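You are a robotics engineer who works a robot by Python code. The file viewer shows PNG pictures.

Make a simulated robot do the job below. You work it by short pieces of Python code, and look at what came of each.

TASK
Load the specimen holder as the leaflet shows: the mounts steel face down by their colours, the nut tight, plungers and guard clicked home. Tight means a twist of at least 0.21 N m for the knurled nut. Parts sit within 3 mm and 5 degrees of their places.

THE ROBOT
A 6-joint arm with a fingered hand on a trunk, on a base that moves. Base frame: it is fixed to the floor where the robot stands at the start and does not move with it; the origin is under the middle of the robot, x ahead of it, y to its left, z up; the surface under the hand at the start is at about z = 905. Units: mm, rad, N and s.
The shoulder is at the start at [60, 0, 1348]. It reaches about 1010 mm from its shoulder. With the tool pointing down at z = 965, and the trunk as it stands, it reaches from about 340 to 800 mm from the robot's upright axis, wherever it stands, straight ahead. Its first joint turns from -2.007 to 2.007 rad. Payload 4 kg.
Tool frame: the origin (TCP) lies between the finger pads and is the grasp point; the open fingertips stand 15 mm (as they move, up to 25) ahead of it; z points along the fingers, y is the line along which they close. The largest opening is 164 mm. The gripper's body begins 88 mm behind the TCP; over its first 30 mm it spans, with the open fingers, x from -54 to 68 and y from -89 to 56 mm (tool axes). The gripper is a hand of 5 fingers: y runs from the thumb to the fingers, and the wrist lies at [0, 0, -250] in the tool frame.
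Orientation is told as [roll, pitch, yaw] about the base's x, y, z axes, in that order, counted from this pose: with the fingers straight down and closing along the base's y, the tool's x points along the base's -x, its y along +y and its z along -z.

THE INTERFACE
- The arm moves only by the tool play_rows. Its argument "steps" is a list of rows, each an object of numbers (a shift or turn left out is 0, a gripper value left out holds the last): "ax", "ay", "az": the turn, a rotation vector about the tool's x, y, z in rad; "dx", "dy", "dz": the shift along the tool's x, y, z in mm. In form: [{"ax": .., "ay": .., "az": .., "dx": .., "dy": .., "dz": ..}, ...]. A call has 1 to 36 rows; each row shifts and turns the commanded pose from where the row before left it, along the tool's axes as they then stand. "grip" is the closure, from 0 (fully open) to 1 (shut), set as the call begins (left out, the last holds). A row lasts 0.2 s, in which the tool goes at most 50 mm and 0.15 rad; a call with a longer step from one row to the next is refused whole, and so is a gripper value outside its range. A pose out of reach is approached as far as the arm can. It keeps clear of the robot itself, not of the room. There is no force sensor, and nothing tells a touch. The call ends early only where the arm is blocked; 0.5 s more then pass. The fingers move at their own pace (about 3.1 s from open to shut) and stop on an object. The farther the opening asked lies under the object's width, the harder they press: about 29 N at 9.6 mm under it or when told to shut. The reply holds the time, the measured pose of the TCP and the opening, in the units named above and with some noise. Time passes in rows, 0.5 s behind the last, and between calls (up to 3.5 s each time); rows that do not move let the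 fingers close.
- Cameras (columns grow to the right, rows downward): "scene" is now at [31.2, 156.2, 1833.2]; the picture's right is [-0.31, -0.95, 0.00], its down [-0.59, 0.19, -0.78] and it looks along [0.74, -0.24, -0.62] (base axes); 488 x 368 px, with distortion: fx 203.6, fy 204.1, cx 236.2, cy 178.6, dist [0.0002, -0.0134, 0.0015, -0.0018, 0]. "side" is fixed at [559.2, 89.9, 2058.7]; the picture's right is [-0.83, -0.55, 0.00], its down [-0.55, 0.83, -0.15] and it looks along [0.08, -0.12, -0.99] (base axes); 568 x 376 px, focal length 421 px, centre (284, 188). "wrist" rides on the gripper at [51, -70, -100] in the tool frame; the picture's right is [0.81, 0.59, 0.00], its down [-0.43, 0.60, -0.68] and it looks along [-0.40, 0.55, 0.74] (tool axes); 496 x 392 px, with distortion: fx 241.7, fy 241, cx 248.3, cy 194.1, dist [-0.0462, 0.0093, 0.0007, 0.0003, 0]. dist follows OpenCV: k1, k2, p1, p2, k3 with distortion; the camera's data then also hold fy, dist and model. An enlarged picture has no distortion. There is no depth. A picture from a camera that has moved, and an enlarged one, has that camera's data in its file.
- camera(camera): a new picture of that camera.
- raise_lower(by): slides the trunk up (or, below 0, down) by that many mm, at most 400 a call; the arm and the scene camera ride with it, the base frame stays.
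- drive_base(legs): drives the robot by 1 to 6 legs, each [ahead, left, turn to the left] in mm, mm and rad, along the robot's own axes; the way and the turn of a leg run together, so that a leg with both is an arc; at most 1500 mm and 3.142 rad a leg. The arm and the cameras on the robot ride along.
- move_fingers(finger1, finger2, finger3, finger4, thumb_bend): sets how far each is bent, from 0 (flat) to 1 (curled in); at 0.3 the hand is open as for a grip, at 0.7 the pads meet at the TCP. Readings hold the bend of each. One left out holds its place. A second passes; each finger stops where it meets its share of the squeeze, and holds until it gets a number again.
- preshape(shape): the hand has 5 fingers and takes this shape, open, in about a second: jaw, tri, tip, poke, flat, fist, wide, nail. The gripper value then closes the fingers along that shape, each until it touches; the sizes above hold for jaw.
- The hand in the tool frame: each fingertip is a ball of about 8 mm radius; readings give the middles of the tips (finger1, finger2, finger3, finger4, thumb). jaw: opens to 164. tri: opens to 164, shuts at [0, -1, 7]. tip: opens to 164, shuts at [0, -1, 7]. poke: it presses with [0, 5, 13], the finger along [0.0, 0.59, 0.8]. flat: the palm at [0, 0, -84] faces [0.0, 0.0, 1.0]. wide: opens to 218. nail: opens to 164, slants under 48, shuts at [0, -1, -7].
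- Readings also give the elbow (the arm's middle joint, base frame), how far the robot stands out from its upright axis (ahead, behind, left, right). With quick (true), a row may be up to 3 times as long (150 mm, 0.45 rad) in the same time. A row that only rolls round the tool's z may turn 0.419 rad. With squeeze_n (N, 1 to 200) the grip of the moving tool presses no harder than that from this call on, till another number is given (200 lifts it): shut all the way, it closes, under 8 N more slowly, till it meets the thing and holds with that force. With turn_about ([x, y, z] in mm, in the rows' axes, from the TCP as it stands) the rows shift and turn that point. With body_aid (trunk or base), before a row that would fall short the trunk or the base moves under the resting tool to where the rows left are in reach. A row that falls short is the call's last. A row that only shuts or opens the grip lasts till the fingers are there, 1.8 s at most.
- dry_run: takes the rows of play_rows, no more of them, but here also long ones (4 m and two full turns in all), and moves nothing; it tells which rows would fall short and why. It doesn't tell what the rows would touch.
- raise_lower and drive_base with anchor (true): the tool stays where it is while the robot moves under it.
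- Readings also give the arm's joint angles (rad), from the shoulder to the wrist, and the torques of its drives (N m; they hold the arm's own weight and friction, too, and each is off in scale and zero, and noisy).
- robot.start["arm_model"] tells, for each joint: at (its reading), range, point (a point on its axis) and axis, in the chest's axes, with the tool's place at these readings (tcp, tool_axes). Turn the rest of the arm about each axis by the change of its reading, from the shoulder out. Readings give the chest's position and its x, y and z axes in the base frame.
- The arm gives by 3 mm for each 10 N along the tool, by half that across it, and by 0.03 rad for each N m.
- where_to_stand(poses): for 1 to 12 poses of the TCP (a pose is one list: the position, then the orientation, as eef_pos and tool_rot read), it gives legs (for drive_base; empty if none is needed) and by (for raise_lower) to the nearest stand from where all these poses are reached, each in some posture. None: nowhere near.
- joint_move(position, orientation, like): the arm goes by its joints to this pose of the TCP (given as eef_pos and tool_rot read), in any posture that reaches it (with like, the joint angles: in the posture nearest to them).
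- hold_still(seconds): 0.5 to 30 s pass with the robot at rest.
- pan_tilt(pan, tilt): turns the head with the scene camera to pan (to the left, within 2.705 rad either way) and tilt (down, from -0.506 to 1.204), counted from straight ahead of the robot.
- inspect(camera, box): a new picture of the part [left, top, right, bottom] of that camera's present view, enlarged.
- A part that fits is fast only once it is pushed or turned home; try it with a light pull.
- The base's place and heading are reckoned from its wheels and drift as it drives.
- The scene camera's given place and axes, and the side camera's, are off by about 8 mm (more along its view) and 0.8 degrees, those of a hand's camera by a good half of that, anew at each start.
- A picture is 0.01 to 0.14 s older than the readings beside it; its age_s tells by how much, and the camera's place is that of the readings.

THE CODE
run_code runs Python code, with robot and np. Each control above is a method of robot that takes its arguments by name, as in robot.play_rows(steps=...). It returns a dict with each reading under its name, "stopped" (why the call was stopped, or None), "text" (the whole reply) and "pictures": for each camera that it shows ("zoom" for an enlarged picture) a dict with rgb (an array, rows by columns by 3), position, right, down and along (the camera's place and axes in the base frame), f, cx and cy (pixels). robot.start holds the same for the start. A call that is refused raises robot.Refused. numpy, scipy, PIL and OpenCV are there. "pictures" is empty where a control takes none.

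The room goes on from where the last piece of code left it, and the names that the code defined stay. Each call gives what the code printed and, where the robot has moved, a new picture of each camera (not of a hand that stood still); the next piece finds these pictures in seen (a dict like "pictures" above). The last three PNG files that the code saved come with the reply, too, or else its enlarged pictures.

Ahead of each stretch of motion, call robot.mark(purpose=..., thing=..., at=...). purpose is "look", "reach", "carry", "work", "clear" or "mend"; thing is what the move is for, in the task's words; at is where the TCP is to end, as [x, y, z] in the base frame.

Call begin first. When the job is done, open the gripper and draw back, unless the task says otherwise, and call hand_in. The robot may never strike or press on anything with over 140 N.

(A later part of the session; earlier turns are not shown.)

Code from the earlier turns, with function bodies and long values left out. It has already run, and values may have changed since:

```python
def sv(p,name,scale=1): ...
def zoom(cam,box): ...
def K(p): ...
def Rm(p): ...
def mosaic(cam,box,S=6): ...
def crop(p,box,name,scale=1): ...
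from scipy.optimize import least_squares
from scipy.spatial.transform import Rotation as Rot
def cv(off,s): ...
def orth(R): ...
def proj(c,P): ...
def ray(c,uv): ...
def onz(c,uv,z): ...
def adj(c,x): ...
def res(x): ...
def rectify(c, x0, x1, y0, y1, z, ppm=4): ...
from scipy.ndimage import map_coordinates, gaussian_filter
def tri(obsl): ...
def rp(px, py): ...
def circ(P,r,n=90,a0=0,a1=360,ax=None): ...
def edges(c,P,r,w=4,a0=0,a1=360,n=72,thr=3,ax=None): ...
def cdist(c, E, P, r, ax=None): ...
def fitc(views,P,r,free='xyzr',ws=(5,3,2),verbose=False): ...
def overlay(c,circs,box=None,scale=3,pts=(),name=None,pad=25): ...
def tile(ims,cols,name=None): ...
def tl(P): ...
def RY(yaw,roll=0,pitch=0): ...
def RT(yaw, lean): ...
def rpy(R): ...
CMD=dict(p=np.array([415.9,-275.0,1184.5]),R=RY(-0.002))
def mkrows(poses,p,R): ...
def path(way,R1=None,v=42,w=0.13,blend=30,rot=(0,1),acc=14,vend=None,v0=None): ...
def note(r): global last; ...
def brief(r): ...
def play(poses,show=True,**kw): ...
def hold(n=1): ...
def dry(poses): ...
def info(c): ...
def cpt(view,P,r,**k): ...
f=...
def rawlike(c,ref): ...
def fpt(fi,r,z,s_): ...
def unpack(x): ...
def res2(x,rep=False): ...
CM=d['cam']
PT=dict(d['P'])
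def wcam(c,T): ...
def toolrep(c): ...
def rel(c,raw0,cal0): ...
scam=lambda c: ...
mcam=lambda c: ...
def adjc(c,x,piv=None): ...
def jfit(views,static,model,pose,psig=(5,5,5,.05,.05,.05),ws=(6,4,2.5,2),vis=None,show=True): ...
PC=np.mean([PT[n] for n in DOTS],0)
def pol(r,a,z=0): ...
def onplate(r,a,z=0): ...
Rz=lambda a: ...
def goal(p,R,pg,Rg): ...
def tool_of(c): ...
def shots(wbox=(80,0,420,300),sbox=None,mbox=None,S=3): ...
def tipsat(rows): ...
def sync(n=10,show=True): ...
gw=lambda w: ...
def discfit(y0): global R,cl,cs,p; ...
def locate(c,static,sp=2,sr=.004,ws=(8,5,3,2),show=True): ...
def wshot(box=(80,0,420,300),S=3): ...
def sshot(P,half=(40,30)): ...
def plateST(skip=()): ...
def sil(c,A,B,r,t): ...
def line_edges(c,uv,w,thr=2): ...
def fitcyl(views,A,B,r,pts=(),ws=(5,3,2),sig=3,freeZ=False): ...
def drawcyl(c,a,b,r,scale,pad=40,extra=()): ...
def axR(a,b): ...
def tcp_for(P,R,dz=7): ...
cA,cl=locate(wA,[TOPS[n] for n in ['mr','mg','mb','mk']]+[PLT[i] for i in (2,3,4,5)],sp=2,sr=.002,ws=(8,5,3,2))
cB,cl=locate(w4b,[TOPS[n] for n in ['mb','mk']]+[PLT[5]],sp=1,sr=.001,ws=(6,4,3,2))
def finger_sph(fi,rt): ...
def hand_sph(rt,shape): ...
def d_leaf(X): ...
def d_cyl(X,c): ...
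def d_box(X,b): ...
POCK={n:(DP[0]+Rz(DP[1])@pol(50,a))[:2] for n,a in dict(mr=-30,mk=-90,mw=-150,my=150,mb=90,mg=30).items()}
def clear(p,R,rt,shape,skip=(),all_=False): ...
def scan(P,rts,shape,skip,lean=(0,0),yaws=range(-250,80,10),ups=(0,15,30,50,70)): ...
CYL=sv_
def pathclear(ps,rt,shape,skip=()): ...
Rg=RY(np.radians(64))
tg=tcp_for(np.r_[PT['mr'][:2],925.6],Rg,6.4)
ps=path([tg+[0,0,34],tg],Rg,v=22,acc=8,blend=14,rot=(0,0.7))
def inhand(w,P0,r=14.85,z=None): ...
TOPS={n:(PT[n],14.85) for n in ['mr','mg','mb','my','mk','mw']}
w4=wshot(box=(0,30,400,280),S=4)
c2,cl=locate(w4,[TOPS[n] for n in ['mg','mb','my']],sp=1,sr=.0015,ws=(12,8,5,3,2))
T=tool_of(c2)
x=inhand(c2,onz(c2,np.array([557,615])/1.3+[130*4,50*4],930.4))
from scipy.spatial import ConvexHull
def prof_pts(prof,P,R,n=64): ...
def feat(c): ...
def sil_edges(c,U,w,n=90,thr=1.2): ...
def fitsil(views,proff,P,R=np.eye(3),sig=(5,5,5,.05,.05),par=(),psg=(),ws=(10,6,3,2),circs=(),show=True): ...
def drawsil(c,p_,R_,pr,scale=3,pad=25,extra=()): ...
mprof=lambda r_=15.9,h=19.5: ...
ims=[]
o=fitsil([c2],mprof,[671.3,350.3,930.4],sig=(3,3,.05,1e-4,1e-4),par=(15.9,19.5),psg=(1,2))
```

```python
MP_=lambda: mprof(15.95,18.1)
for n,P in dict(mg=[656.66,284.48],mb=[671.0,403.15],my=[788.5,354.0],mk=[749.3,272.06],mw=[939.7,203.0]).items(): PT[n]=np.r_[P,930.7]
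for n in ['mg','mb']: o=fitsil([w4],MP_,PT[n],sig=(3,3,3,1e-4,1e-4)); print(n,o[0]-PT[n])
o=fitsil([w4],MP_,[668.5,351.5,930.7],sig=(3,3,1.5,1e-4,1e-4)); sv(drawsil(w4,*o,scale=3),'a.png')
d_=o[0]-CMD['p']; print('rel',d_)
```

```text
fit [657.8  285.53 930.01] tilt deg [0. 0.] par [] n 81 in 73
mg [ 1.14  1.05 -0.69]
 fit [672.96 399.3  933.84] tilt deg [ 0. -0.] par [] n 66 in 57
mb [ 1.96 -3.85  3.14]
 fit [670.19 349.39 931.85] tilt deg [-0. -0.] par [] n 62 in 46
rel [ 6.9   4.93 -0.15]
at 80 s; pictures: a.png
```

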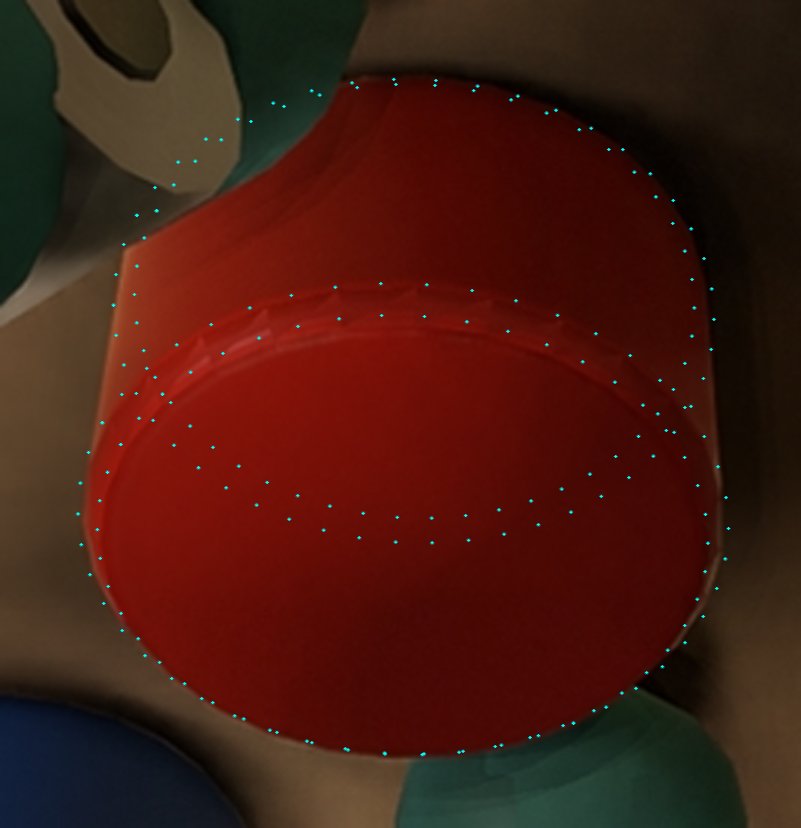

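```python
items=[(0,'mg'),(0,'mb'),(0,'mk'),(0,'my'),(1,'mg'),(1,'mb'),(1,'mk'),(1,'my'),(2,'mg'),(2,'mb'),(2,'mk'),(3,'mk'),(3,'mb'),(4,'mg'),(4,'mb'),(4,'mr')]
vs=[CM['M0'],CM['S0'],cA,cB,w4]; ns=['mg','mb','mk','my','mr']; PT['mr']=np.array([669.3,350.3,930.7])
for c in vs: feat(c)
def st(x):
    pr=[(0,x[0]-x[2]),(-x[2],x[0]),(-x[1]+x[3],x[0]),(-x[1],x[0]-x[3])]
    cs_=[vs[0],vs[1]]+[adjc(vs[2+i],x[4+6*i:10+6*i]) for i in range(3)]
    return pr,cs_,{n:PT[n]+[x[22+2*i],x[23+2*i],x[32]] for i,n in enumerate(ns)}
x=np.r_[15.8,19,1,0.7,np.zeros(29)]; x0_=x.copy(); sg=np.r_[1,2,.5,.5,np.tile([2,2,2,.002,.002,.002],3),[3]*10,.3]
for w in (8,5,3,2):
    pr,cs_,Ps=st(x); Es=[sil_edges(cs_[i],proj(cs_[i],prof_pts(pr,Ps[n],np.eye(3))),w if i>1 else min(w,2.5)) for i,n in items]
    def f(x):
        pr,cs_,Ps=st(x); o=np.concatenate([(E*N).sum(1)-(N@proj(cs_[i],prof_pts(pr,Ps[n],np.eye(3))).T).max(1) for (i,n),(E,N) in zip(items,Es)]); f.o=o
        return np.r_[np.sign(o)*np.sqrt(np.log1p((o/max(.6,w/4))**2))*.7,(x-x0_)/sg]
    x=least_squares(f,x,x_scale=sg,max_nfev=20).x
print(x[:4],x[4:22].reshape(3,6)*[1,1,1,1e3,1e3,1e3],x[22:],np.median(np.abs(f.o)))
pr,cs_,Ps=st(x); print(Ps); T=tool_of(cs_[4]); print(T[0],rpy(T[1])*1000)
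tile([drawsil(cs_[i],Ps[n],np.eye(3),pr,scale=s_,pad=8) for i,n,s_ in [(4,'mr',2.5),(4,'mg',1.7),(4,'mb',3),(3,'mk',3),(2,'mg',5),(1,'mg',8)]],3,'a.png');
```

```text
[15.68 19.36  0.82  0.89] [[ 0.41  1.01  2.18 -3.29  1.65 -0.2 ]
 [-0.02 -0.63  1.49  0.83  0.2   1.96]
 [-1.3  -0.65  0.86 -2.    0.56 -0.17]] [-0.1  -0.05  0.03 -0.1   0.01 -0.   -0.06  0.19 -1.17 -0.73  0.78] 0.3644417864617253
{'mg': array([656.56, 284.43, 931.48]), 'mb': array([671.03, 403.05, 931.48]), 'mk': array([749.31, 272.06, 931.48]), 'my': array([788.44, 354.19, 931.48]), 'mr': array([668.13, 349.57, 931.48])}
[661.94 343.62 932.71] [  -0.37    2.04 1116.84]
at 80 s; pictures: a.png
```

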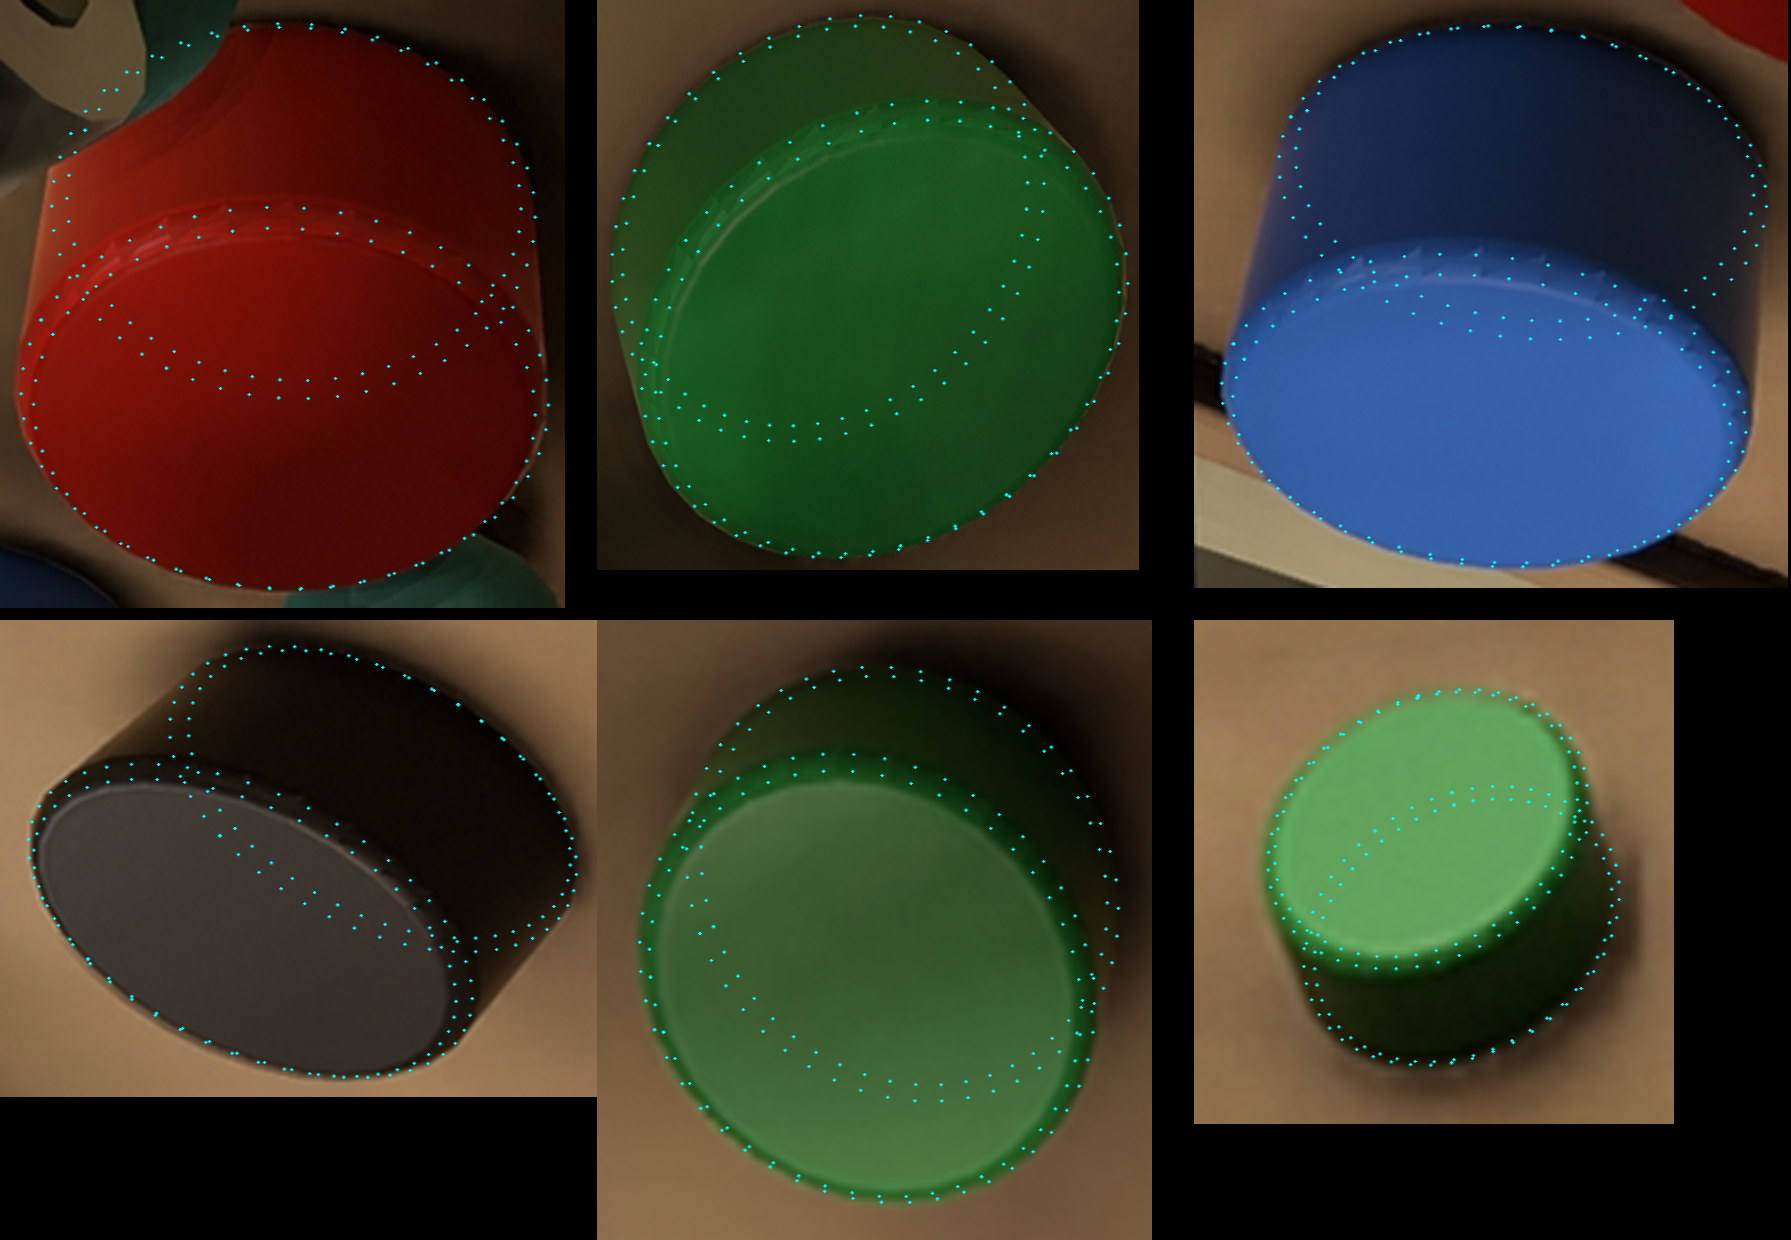

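```python
MP_=lambda: [(0,14.6),(-1.1,15.68),(-18.6,15.68),(-19.6,14.7)]
for n in ns: PT[n]=Ps[n].copy()
PT['mw'][2]=931.5
CMD['p']=T[0].copy()
tg=tcp_for(PT['mr']-[0,0,4.7],CMD['R'],6.4)
r=play(path([tg],v=5,acc=4),show=False)
r=play(hold(1),grip=1.0,squeeze_n=8); print(r['fingertips'],r['bend'])
w4=wshot(box=(130,80,370,270),S=4)
o=fitsil([w4],MP_,PT['mr'],sig=(3,3,1,.02,.02)); T=tool_of(w4); print('in tool',T[1].T@(o[0]-T[0])); sv(drawsil(w4,*o,scale=2,pad=120),'a.png')
```

```text
t 82.6 stopped None pos [668.0, 352.9, 933.6] cmd [668.1 349.6 933.2] rot [-0.002, 0.003, 1.123] cmdrot [0.0, 0.0, 1.117] w 26.4 q [-0.471, 0.667, 0.0, 1.855, -0.003, 0.618, -2.218] tq [-0.62, -21.67, 0.9, -5.83, -0.14, -0.08, 0.08]
[[103.0, -34.2, -2.6], [13.0, 17.4, 7.6], [-11.6, 17.1, 7.2], [-104.4, -34.5, -3.1], [-0.6, -21.8, 7.2]] [0.15, 0.63, 0.63, 0.13, 0.63]
 fit [669.11 348.15 932.37] tilt deg [ 1.45 -0.94] par [] n 66 in 55
in tool [ 0.85 -1.5   0.81]
at 83 s; pictures: scene, wrist, side, a.png
```

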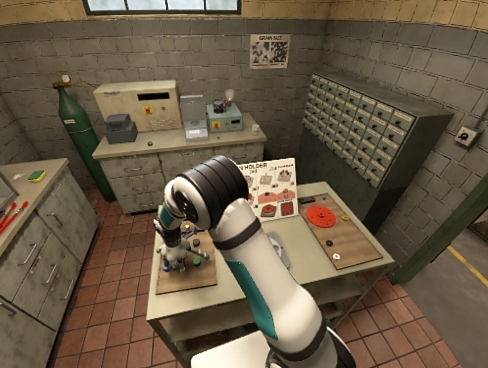

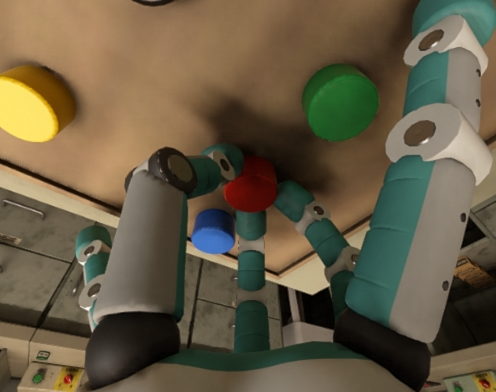

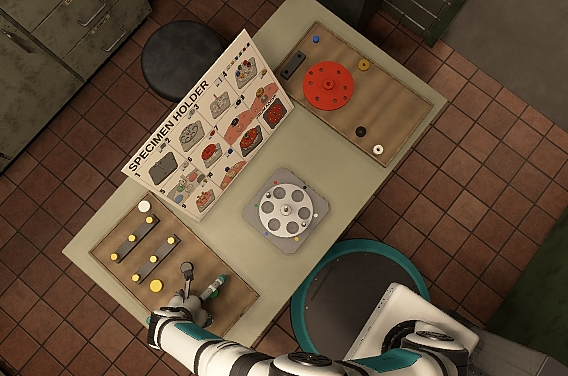

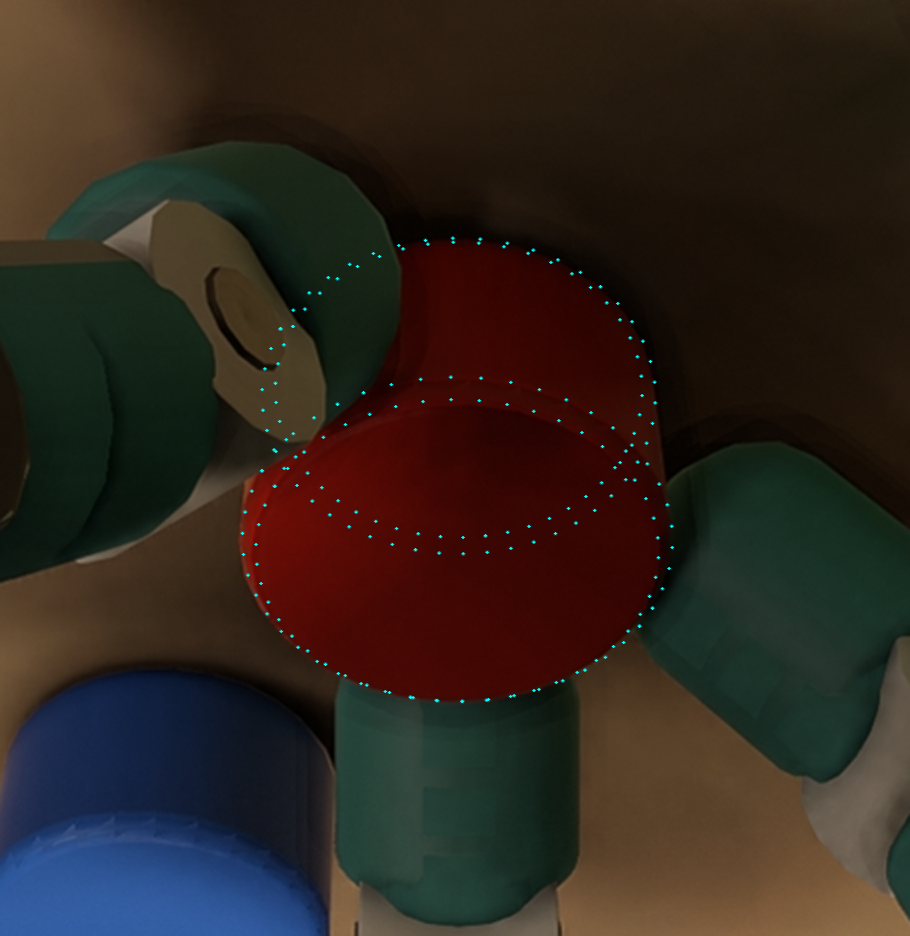

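```python
Rg=RY(np.radians(54)); a=CMD['p'].copy()
robot.mark(purpose='carry',thing='red mount',at=[*POCK['mr'],947])
ps=path([np.r_[a[:2],1040],np.r_[POCK['mr'],1040]],Rg,v=42,acc=10,blend=70,rot=(0.3,0.9)); print(len(ps),pathclear(ps,22,'tri',('mr',)))
r=play(ps); print(r['fingertips'],r['bend'])
```

```text
15 (5.5, 'mb', 0)
t 86.7 stopped None pos [658.3, -25.6, 1043.8] cmd [ 656.   -29.2 1040. ] rot [0.001, 0.01, 0.947] cmdrot [0.0, 0.0, 0.942] w 27.0 q [0.304, 0.363, 0.0, 2.004, -0.01, 0.778, -2.815] tq [-0.89, -18.25, 0.66, -6.51, -0.16, -0.07, 0.16]
[[89.4, -28.8, 4.8], [12.9, 16.9, 5.8], [-11.6, 17.1, 7.2], [-95.5, -31.1, 1.7], [-0.6, -21.8, 7.2]] [0.27, 0.64, 0.64, 0.2, 0.63]
at 87 s; pictures: scene, wrist, side
```

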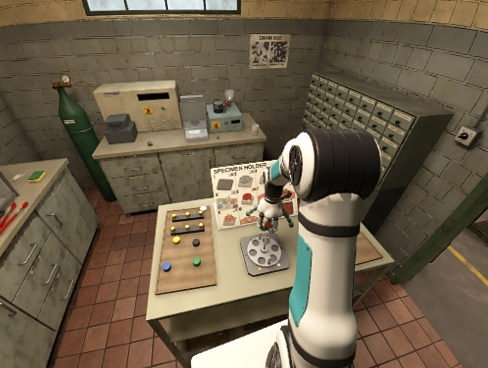

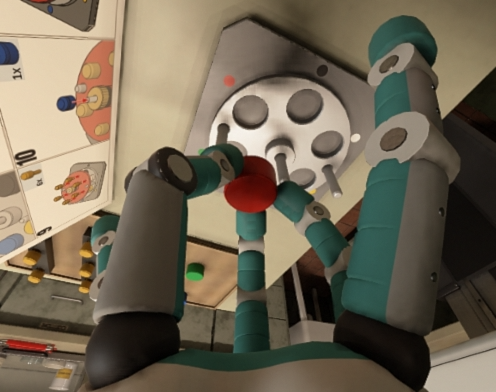

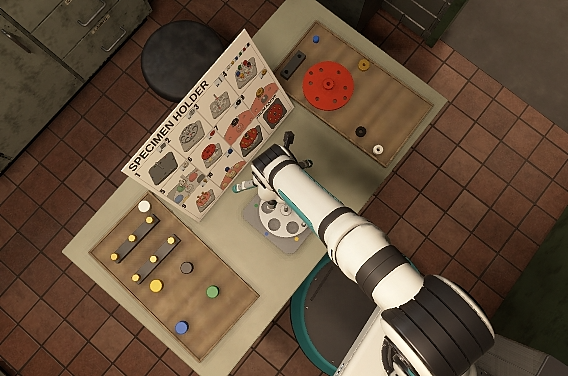

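```python
DP=(np.array([615.28,-0.2,930.3]),np.radians(-5.49))
POCK={n:(DP[0]+Rz(DP[1])@pol(49.9,a))[:2] for n,a in dict(mr=-30,mk=-90,mw=-150,my=150,mb=90,mg=30).items()}
def visible(c,P,r_,Tt,rts,shape,extra=()):
    """share of the circle that the hand does not hide"""
    S=[]
    for fi,t in zip(range(1,6),last['fingertips']): S+=finger_sph(fi,np.hypot(t[0],t[1]))
    S=np.array(S+[q for q in hand_sph(20,'jaw')[75:] if np.linalg.norm(Tt[0]+Tt[1]@q[:3]-c['position'])>45]); X=Tt[0]+S[:,:3]@Tt[1].T; rr=S[:,3]+0.5
    for e in extra: X=np.vstack([X,e[:3]]); rr=np.r_[rr,e[3]]
    Q=circ(P,r_,37)[:-1]; d_=Q-c['position']; L=np.linalg.norm(d_,axis=1); d_/=L[:,None]
    t=(X-c['position'])@d_.T; dist2=((X-c['position'])**2).sum(1)[:,None]-t**2
    hid=((dist2<rr[:,None]**2)&(t>0)&(t<L)).any(0); u=proj(c,Q); H,W=c['rgb'].shape[:2]
    return np.mean(~hid&(u[:,0]>3)&(u[:,0]<W-3)&(u[:,1]>3)&(u[:,1]<H-3)&(d_@c['along']>0.2))
PLACED=[]
def landmarks(c,extra=(),L=None):
    L=L or [q for i,q in enumerate(plateST()) if not(6<=i<12 and ['mg','mb','my','mw','mk','mr'][i-6] in PLACED) and i not in(12,13)]
    return [q for q in L if visible(c,q[0],q[1],(CMD['p'],CMD['R']),None,None,extra)>(0.7 if q[1]<30 else 0.3)]
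def locw(w,extra=(),sp=1.5,ws=(10,6,3,2),L=None):
    c,cl=locate(w,landmarks(w,extra,L),sp=sp,sr=.0015,ws=ws); T=tool_of(c); print(' tool',T[0],'cmd',CMD['p'],(rpy(T[1])-rpy(CMD['R']))*1000); return c,cl,T
w4=wshot(box=(60,0,440,280)); c2,cl,T=locw(w4,extra=[np.r_[CMD['p']-[0,0,11],19]],sp=3,ws=(16,10,6,3,2))
o=fitsil([c2],MP_,T[0]-[0,0,1.5],sig=(2,2,.7,.02,.02)); print('in tool',T[1].T@(o[0]-T[0]))
overlay(c2,cl+[np.r_[o[0]+o[1][:,2]*z,r_,o[1][:,2]] for z,r_ in o[2]],box=[0,0,1140,840],scale=1.3,name='a.png');
```

```text
located: shift [0.44 1.28 3.04] turn [-0.78  3.02 -0.23] {0: (36, 0.3), 1: (36, 0.7), 2: (36, 0.5), 3: (28, 0.3), 4: (29, 0.2), 5: (32, 0.3), 6: (35, 0.4), 7: (24, 0.4)}
 tool [ 656.13  -27.98 1043.06] cmd [ 655.97  -29.19 1040.  ] [ 1.98  2.41 -0.23]
 fit [ 656.83  -28.24 1041.14] tilt deg [ 2.24 -0.57] par [] n 71 in 64
in tool [-0.2  -0.72  1.92]
at 87 s; pictures: a.png
```

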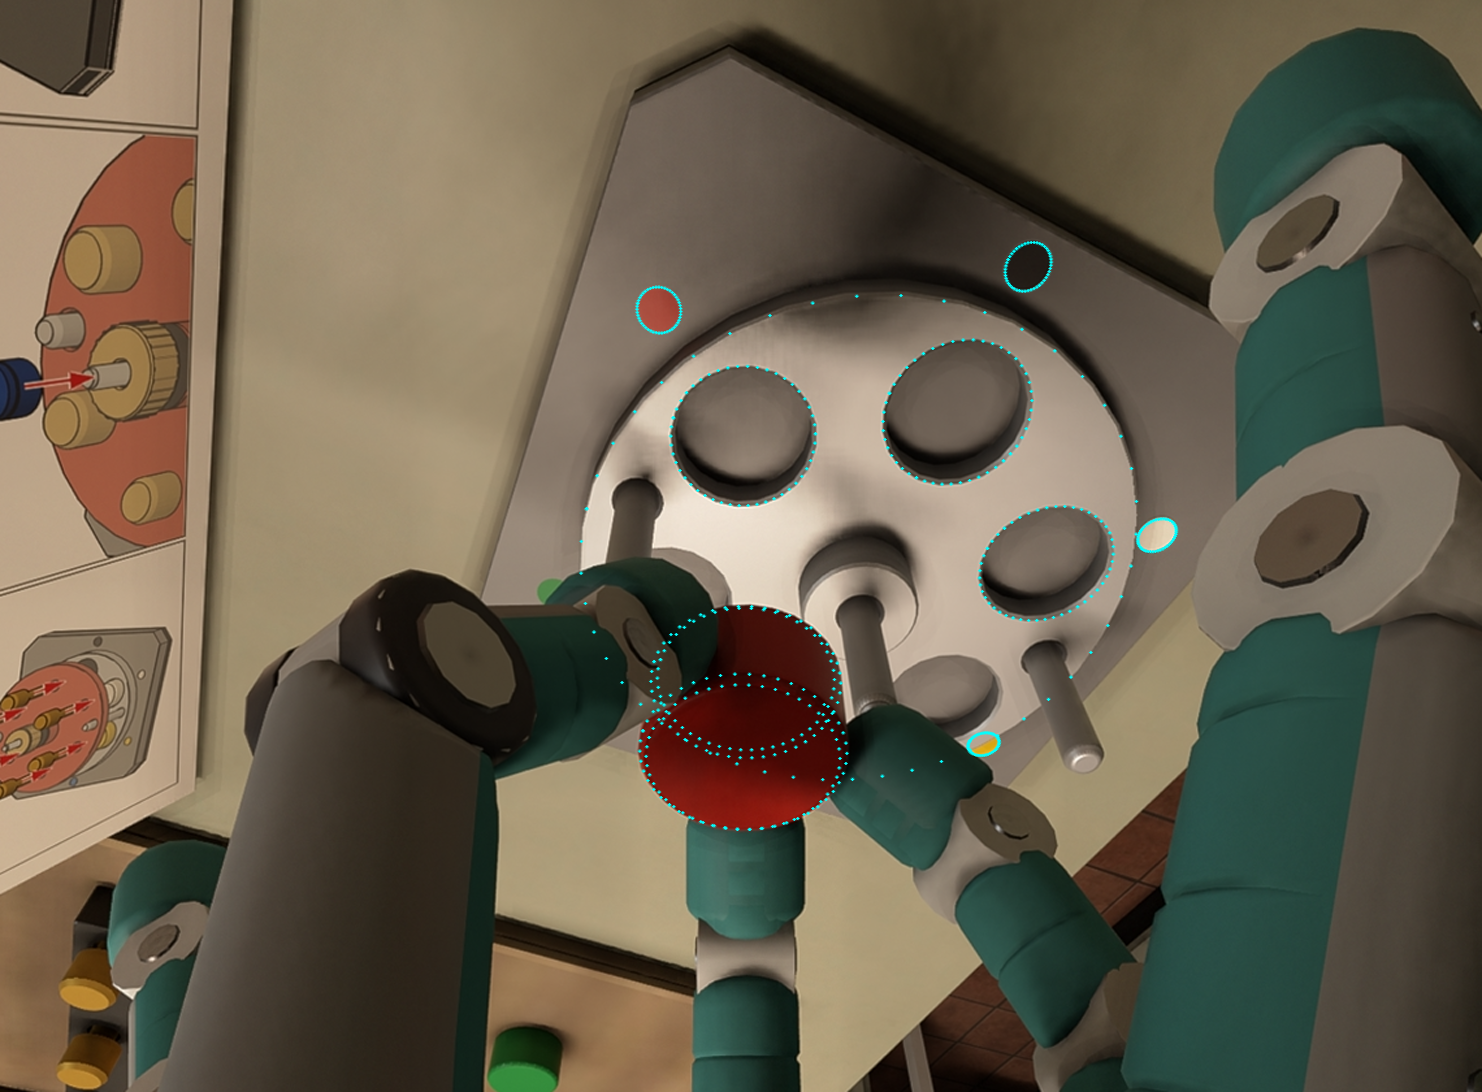

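```python
ctr=o[0]-o[1][:,2]*9.8; off=ctr-T[0]; print(off)
CMD['p']=T[0].copy()
tg=np.r_[POCK['mr']-off[:2],947.9]
ps=path([tg+[0,0,50],tg],v=24,acc=6,vend=1); print(len(ps))
r=play(ps); print(r['fingertips'],r['bend'])
w4=wshot(box=(60,0,440,280)); c2,cl,T=locw(w4,extra=[np.r_[CMD['p']-[0,0,11],19]])
h6=sshot(PC+[0,0,20]); h5,_=locate(h6,plateST(skip=(11,12,13)),sp=3,sr=.002,show=False)
def show2(n,zt,name='a.png',cams=None):
    P=np.r_[POCK[n],zt]; ex=[np.r_[POCK[n],930.3,17.1]]
    tile([overlay(c,[np.r_[P+[0,0,z],r_] for z,r_ in MP_()[:2]]+ex,scale=s_,pad=pd) for c,s_,pd in cams or [(c2,3,60),(h5,7,35)]],2,name)
show2('mr',T[0][2]-1.9)
```

```text
[  0.31  -0.16 -11.72]
8
t 88.6 stopped None pos [656.9, -27.2, 946.4] cmd [655.6 -29.  947.9] rot [0.002, 0.01, 0.947] cmdrot [0.0, 0.0, 0.942] w 26.8 q [0.309, 0.56, 0.0, 2.009, -0.014, 0.576, -2.815] tq [-0.24, -19.97, 0.81, -5.27, -0.09, -0.09, 0.04]
[[89.4, -28.8, 4.8], [12.0, 16.9, 6.7], [-13.7, 17.3, 6.7], [-95.5, -31.1, 1.7], [-0.6, -21.8, 7.2]] [0.27, 0.64, 0.64, 0.2, 0.63]
 located: shift [-0.34  0.49  0.73] turn [-0.79  0.9  -0.51] {0: (36, 0.0), 1: (36, 1.6), 2: (34, 0.5), 3: (14, 0.8)}
 tool [655.21 -28.58 948.59] cmd [655.6  -29.01 947.9 ] [ 0.26  1.17 -0.51]
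at 89 s; pictures: scene, wrist, side, a.png
```

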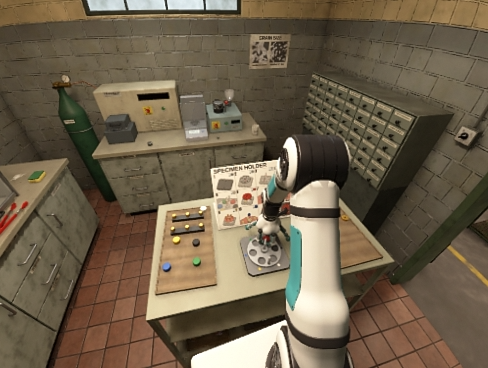

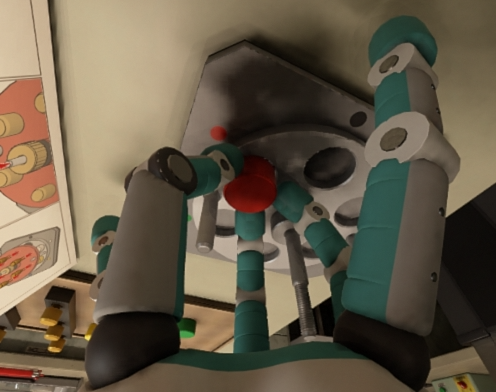

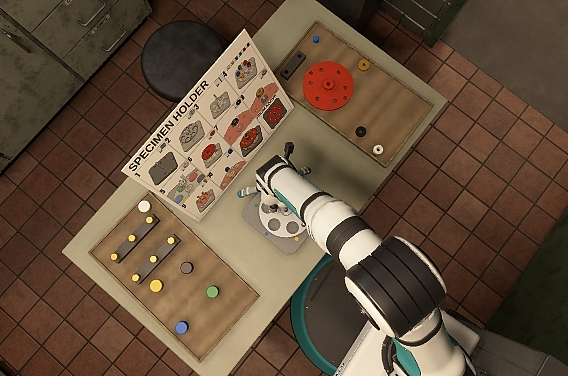

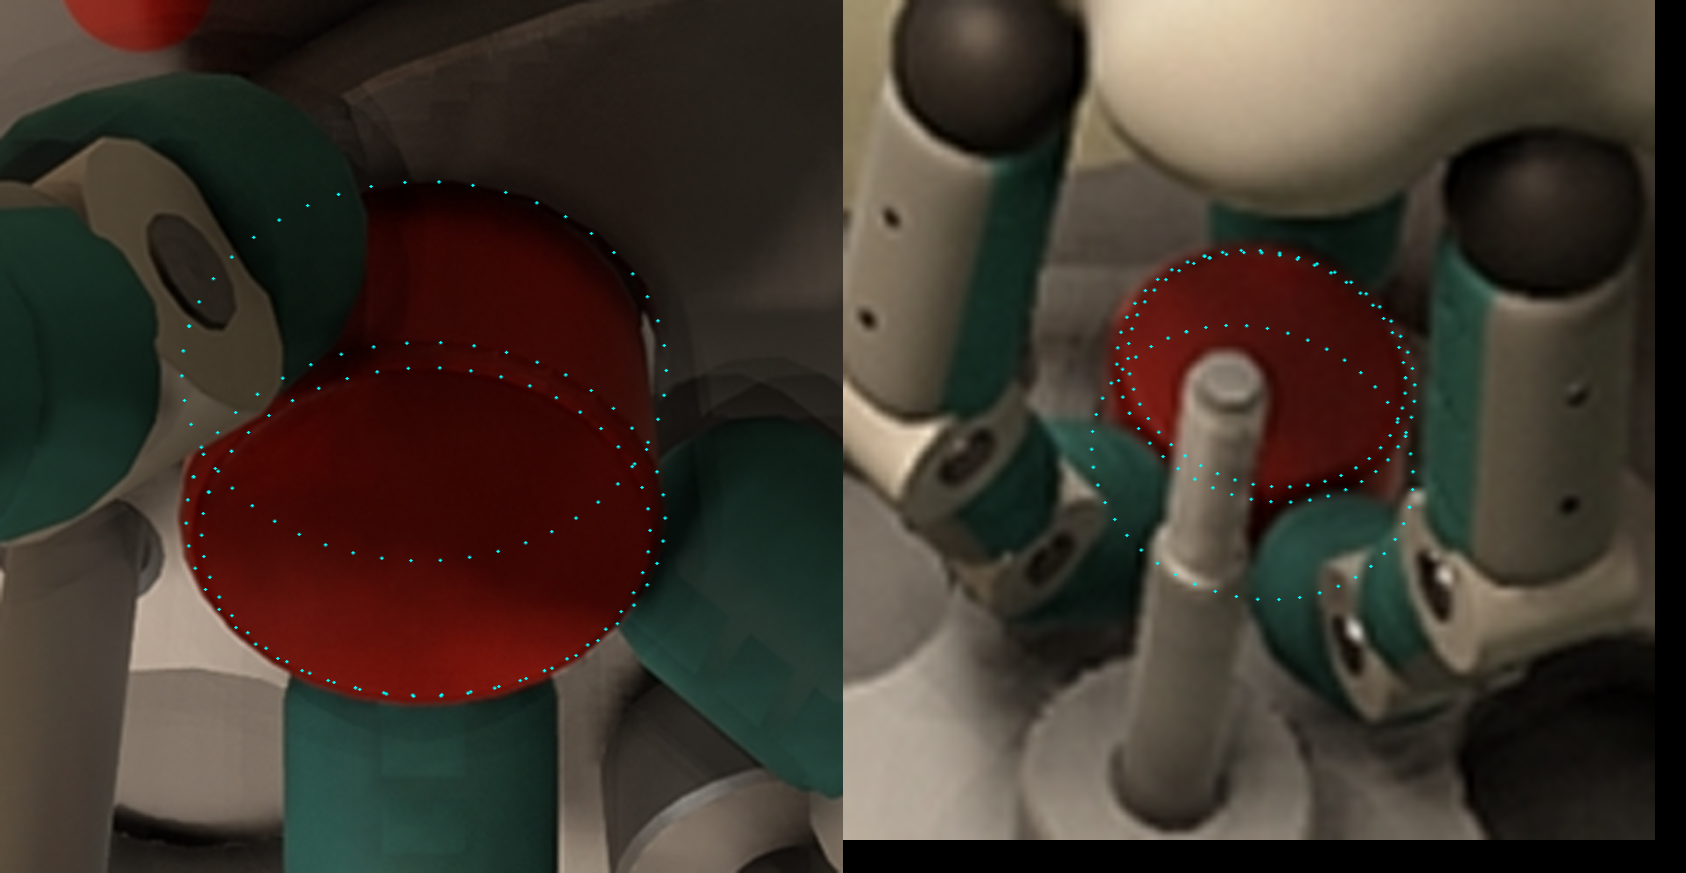

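```python
robot.mark(purpose='clear',thing='red mount',at=CMD['p'].tolist())
r=play(hold(1),grip=gw(43)); print(r['fingertips'],r['bend'])
w4=wshot(box=(60,0,440,280)); c2,cl,T=locw(w4,extra=[np.r_[CMD['p']-[0,0,11],19]])
h6=sshot(PC+[0,0,20]); h5,_=locate(h6,plateST(skip=(11,12,13)),sp=3,sr=.002,show=False)
show2('mr',940.2)
PLACED.append('mr'); CYL['mr']=(*POCK['mr'],15.7,940.2)
for n in ['mg','mb','my','mk','mw']: CYL[n]=(*PT[n][:2],15.7,931.5)
for n,ls in dict(my=[(0,0),(-.04,0)],mb=[(0,0)],mg=[(0,0)],mk=[(0,0)],mw=[(0,.1),(-.05,.1),(-.03,.05)]).items():
    for l in ls: print('pick',n,l); scan(np.r_[PT[n][:2],926.8],(22,29),'tri',(n,),lean=l,yaws=range(-250,80,10) if n!='mw' else range(-250,-160,5))
```

```text
t 90.1 stopped None pos [657.1, -27.2, 946.5] cmd [655.6 -29.  947.9] rot [0.001, 0.01, 0.947] cmdrot [0.0, 0.0, 0.942] w 43.2 q [0.309, 0.56, 0.0, 2.009, -0.014, 0.574, -2.815] tq [-0.68, -19.67, 0.72, -5.5, -0.14, -0.08, 0.1]
[[110.8, -36.3, -9.1], [17.3, 23.8, 6.3], [-18.0, 24.2, 7.0], [-107.8, -34.8, -4.8], [0.1, -30.6, 6.6]] [0.0, 0.6, 0.59, 0.1, 0.6]
 located: shift [ 0.06  0.25 -0.52] turn [-0.49  2.67 -0.52] {0: (36, 1.6), 1: (34, 0.2), 2: (33, 0.4), 3: (18, 0.5)}
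 tool [655.44 -28.79 947.42] cmd [655.6  -29.01 947.9 ] [ 1.87  1.97 -0.51]
pick my (0, 0)
  -250:-8p6 -240:-1rack2 -230:0p2 -220:5rack1 -210:5rack1 -200:-9p3 -190:1mb -180:0p5 -170:-2rack2 -160:-5rack2 -150:-6rack2 -140:-7rack2 -130:-7rack2 -120:-12p6 -110:-11p6 -100:-4p6 -90:-4rack2 -80:-6rack2 -70:-7rack2 -60:-11p4 -50:-12p6 -40:-12p6 -30:-5p6 -20:0rack2 -10:-1p2 0:5rack1 10:-2p3 20:-6p3 30:2p5 40:-0rack2 50:-3rack2 60:-6rack2 70:-7rack2
pick my (-0.04, 0)
  -250:-8p6 -240:-0rack2 -230:1p2 -220:6p2 -210:6 -200:-8p3 -190:-3mb -180:-3mb -170:-1rack2 -160:-4rack2 -150:-5rack2 -140:-6rack2 -130:-6p6 -120:-12p6 -110:-10p6 -100:-3p6 -90:-4rack2 -80:-5rack2 -70:-6rack2 -60:-11p4 -50:-11p6 -40:-11p6 -30:-5p6 -20:1rack2 -10:-0p2 0:9 10:-1p3 20:-5p3 30:3p5 40:1rack2 50:-3rack2 60:-5rack2 70:-5rack2
pick mb (0, 0)
  -250:14 -240:19 -230:3my -220:1my -210:4my -200:21 -190:41 -180:57 -170:52 -160:48 -150:47 -140:49 -130:53 -120:58 -110:40 -100:20 -90:4mg -80:1mg -70:2mg -60:16 -50:16 -40:10 -30:18 -20:11 -10:1my 0:1my 10:10 20:29 30:47 40:28 50:9 60:1mg 70:1mg
pick mg (0, 0)
  -250:2mb -240:16 -230:27 -220:15 -210:7 -200:7 -190:16 -180:14 -170:8 -160:15 -150:26 -140:23 -130:9 -120:1mb -110:1mb -100:9 -90:28 -80:27 -70:24 -60:23 -50:25 -40:29 -30:34 -20:36 -10:22 0:11 10:6mk 20:10 30:21 40:10 50:9 60:20 70:25
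pick mk (0, 0)
  -250:13 -240:17 -230:9 -220:10 -210:18 -200:18 -190:10 -180:5p5 -170:6mg -160:-2p6 -150:-9p6 -140:10 -130:8 -120:12 -110:15 -100:16 -90:12 -80:11 -70:12 -60:11 -50:7 -40:5leaf -30:7 -20:7 -10:9 0:12 10:17 20:16 30:7 40:6p5 50:5rack2 60:-9p6 70:-2p6
pick mw (0, 0.1)
  -250:-13p1 -245:-11rack1 -240:-8rack1 -235:-7rack1 -230:-3rack1 -225:-1rack1 -220:2rack1 -215:4leaf -210:4leaf -205:2rack2 -200:-2rack2 -195:-2rack2 -190:-1rack2 -185:-1p4 -180:-11p4 -175:-16p4 -170:-6p4 -165:3rack1
pick mw (-0.05, 0.1)
  -250:-12p1 -245:-11rack1 -240:-8rack1 -235:-9rack1 -230:-4rack1 -225:-1rack1 -220:1rack1 -215:3leaf -210:4leaf -205:-1rack2 -200:-6rack2 -195:-7rack2 -190:-6rack2 -185:-6rack2 -180:-11p4 -175:-16p4 -170:-6p4 -165:2rack1
pick mw (-0.03, 0.05)
  -250:-12p1 -245:-11rack1 -240:-8rack1 -235:-6rack1 -230:-3rack1 -225:-1rack1 -220:1leaf -215:1leaf -210:2leaf -205:2rack2 -200:-1rack2 -195:-2rack2 -190:-1rack2 -185:-1p4 -180:-12p4 -175:-15p4 -170:-5p4 -165:3leaf
at 90 s; pictures: scene, wrist, side, a.png
```

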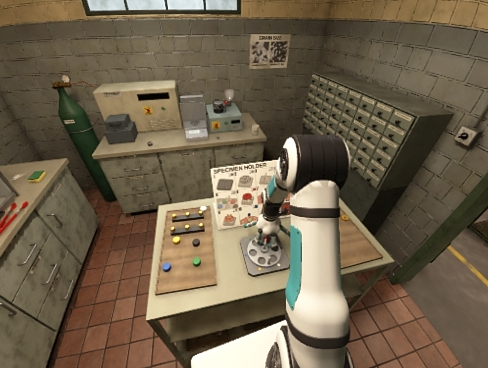

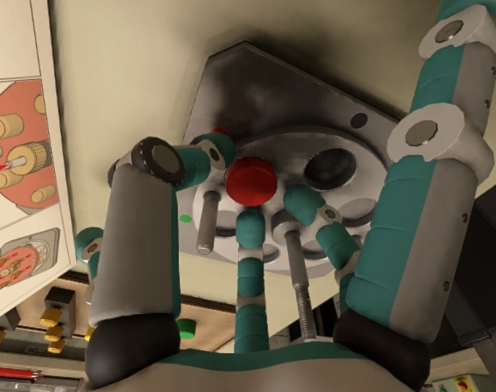

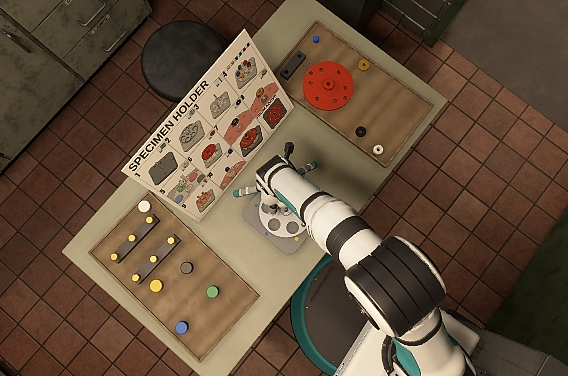

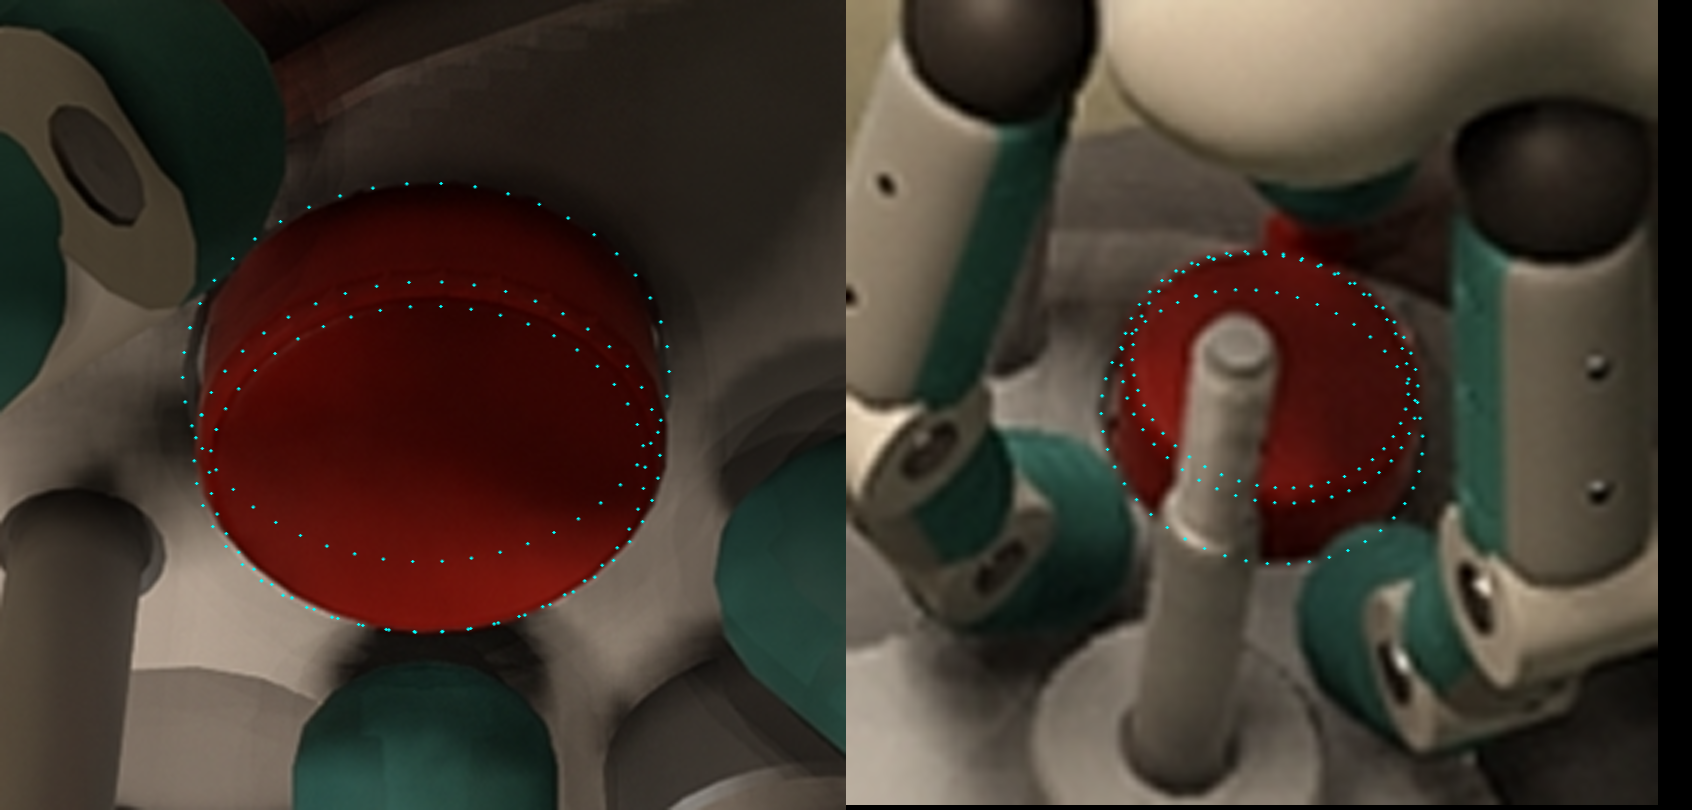

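```python
IDLE=[118]
def hand_sph(rt,shape):
    S=[]
    for fi in range(1,6):
        if shape=='tri' and fi in(1,4):
            S+=finger_sph(fi,IDLE[0])
        else: S+=finger_sph(fi,rt)
    for a in range(0,360,18):
        for z in (-98,-115): S.append(np.r_[pol(43,a,z),14])
    S+=[np.r_[pol(r_,-54,-110),12] for r_ in (60,75,90)]+[np.r_[pol(102,-54,-108),20],[0,0,-98,14],[0,0,-150,38],[0,0,-185,46],[0,0,-220,48],[0,0,-250,52]]
    if shape=='tri':
        for q in IDLE[1:]: S+=finger_sph(1,q)+finger_sph(4,q)
    return np.array(S,float)
IDLE=[118,102,88]
def placescan(n,placed,yaws=range(-250,80,5)):
    global CYL
    keep=dict(CYL)
    for m in POCK: CYL.pop(m)
    for m in placed: CYL[m]=(*POCK[m],15.7,940.2)
    out=[]
    for y in yaws:
        R=RY(np.radians(y)); v,k=min(clear(np.r_[POCK[n],947.6+u],R,rt,'tri') for rt in (21.5,28) for u in (0,15,30,50))
        if v>-2.5: out.append('%d:%.0f%s'%(y,v,k if v<4 else ''))
    CYL=keep; print(n,placed,' '.join(out))
placescan('mb',['mr']); placescan('mb',['mr','my']); placescan('mb',['mr','my','mg'])
placescan('my',['mr']); placescan('my',['mr','mb']); placescan('my',['mr','mb','mg','mk'])
placescan('mg',['mr']); placescan('mg',['mr','mb','my'])
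placescan('mk',['mr']); placescan('mk',['mr','mb','my','mg']);  placescan('mk',['mr','mb','my','mg','mw'])
placescan('mw',['mr']); placescan('mw',['mr','mb','my','mg','mk']); placescan('mw',['mr','mb','my','mg'])
```

```text
mb ['mr'] -195:-1hub -190:2hub -185:5 -180:2hub -175:-1hub -115:4dn -110:7 -105:9 -100:8 -95:5 -90:1stud -85:-2stud -70:-2stud -65:1stud 25:-2dn 30:4 35:8 40:9 45:8 50:4 55:1stud 60:-2stud 75:-2stud
mb ['mr', 'my'] -185:-1my -180:1my -175:-1hub -115:4dn -110:7 -105:7 -100:4 -95:1my -90:-1my 25:-2dn 30:4 35:8 40:6 45:3my 50:1my 55:-1my
mb ['mr', 'my', 'mg'] -185:-1mg -115:-1mg 25:-2dn 30:-1mg
my ['mr'] -210:-2df -135:-1hub -130:2hub -125:5 -120:2hub -115:-1hub 10:5 15:7 20:4hub 25:1hub 30:-2hub
my ['mr', 'mb'] -210:-2df -135:-1hub -130:1mb -125:-1mb 10:5 15:7 20:4hub 25:1hub 30:-2hub
my ['mr', 'mb', 'mg', 'mk'] -135:-1hub -130:1mb -125:-1mb 30:-2hub
mg ['mr'] -250:1mr -245:-1mr -40:-1hub -35:1mr -30:-1mr 55:-2hub
mg ['mr', 'mb', 'my'] -245:-1mr -40:-1hub 55:-2hub
mk ['mr'] -220:-1mr -155:-1df -150:5 -145:8 -140:6 -135:3mr -130:1mr -125:-1mr -80:-2mr -75:-0mr -5:-1mr 0:1mr 5:-1hub 65:4hub 70:7 75:7
mk ['mr', 'mb', 'my', 'mg'] -5:-1mr 0:1mr 5:-1hub
mk ['mr', 'mb', 'my', 'mg', 'mw'] -5:-1mw
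mw ['mr'] -220:-1hub -125:-2hub -75:-1hub -70:2hub -65:5 -60:2hub -55:-1hub 35:-2stud
mw ['mr', 'mb', 'my', 'mg', 'mk'] -220:-1hub -125:-2hub -65:-1my
mw ['mr', 'mb', 'my', 'mg'] -220:-1hub -125:-2hub -75:-1hub -70:1my -65:-1my
at 90 s; pictures: none, as the robot has not moved
```

```python
OFFS=[(np.array([656,-29,948.]),np.array([-.25,.3,.1])),(np.array([662,344,932.]),np.array([-.4,-1.0,-3.0]))]
def off(P):
    w=np.array([1/(np.linalg.norm((q-P)[:2])**2+15**2)**1.5*(1.5**i) for i,(q,_) in enumerate(OFFS)]); return (w@np.array([o for _,o in OFFS]))/w.sum()
def tocmd(P): return np.asarray(P,float)-off(np.asarray(P,float))
def wshot(box=(80,0,420,300),S=3): return wcam(mosaic('wrist',list(box),S=S),(CMD['p']+off(CMD['p']),CMD['R']))
def learn(T): OFFS.append((T[0].copy(),T[0]-CMD['p']))
NAME=dict(mr='red mount',mb='blue mount',my='yellow mount',mg='green mount',mk='black mount',mw='white mount')
def go_pick(n,yaw,lean=(0,0),via=(),zt=1036,turn=None,rot=(0.2,0.8),hov=24,grip=None,pre=0):
    Rg=RT(np.radians(yaw),lean); tg=tocmd(tcp_for(PT[n]-[0,0,4.7],Rg,6.6))+[0,0,hov]; a=CMD['p'].copy()
    ps=hold(pre)+path([np.r_[a[:2],zt]]+list(via)+[np.r_[tg[:2],min(zt,tg[2]+60)],tg],Rg if turn is None else (Rg,turn),v=46,acc=12,blend=45,rot=rot,w=0.14)
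    print(len(ps),'clear',pathclear(ps[pre+4:],30,'tri',(n,)),dry(ps[-36:] if len(ps)<36 else ps[::2])[:60])
    return ps,tg
def see_mount(n,box=(100,40,400,260),name='a.png'):
    w=wshot(box=box,S=4); o=fitsil([w],MP_,PT[n],sig=(3,3,1.0,1e-4,1e-4),ws=(16,10,6,3,2)); print(' seen minus map',o[0]-PT[n])
    overlay(w,[np.r_[o[0]+[0,0,z],r_] for z,r_ in o[2]],box=[0,0,2000,2000],scale=1,name=name); return o[0]
IDLE=[118]
ps,tg=go_pick('mb',32)
robot.mark(purpose='reach',thing=NAME['mb'],at=(tg-[0,0,24]).tolist())
r=play(ps); Pm=see_mount('mb')
```

```text
16 clear (-10.5, 'stud', 0) every row is in reach
fingertips at the last pose, as now be
t 94.2 stopped None pos [669.8, 406.4, 958.0] cmd [671.4 404.  960.4] rot [-0.004, 0.001, 0.568] cmdrot [0.0, 0.0, 0.559] w 43.1 q [-0.559, 0.674, 0.0, 1.756, -0.005, 0.712, -1.576] tq [-0.73, -22.61, 0.7, -6.09, -0.14, -0.04, 0.09]
 fit [670.41 401.14 933.59] tilt deg [-0. -0.] par [] n 64 in 56
 seen minus map [-0.63 -1.91  2.11]
at 94 s; pictures: scene, wrist, side, a.png
```

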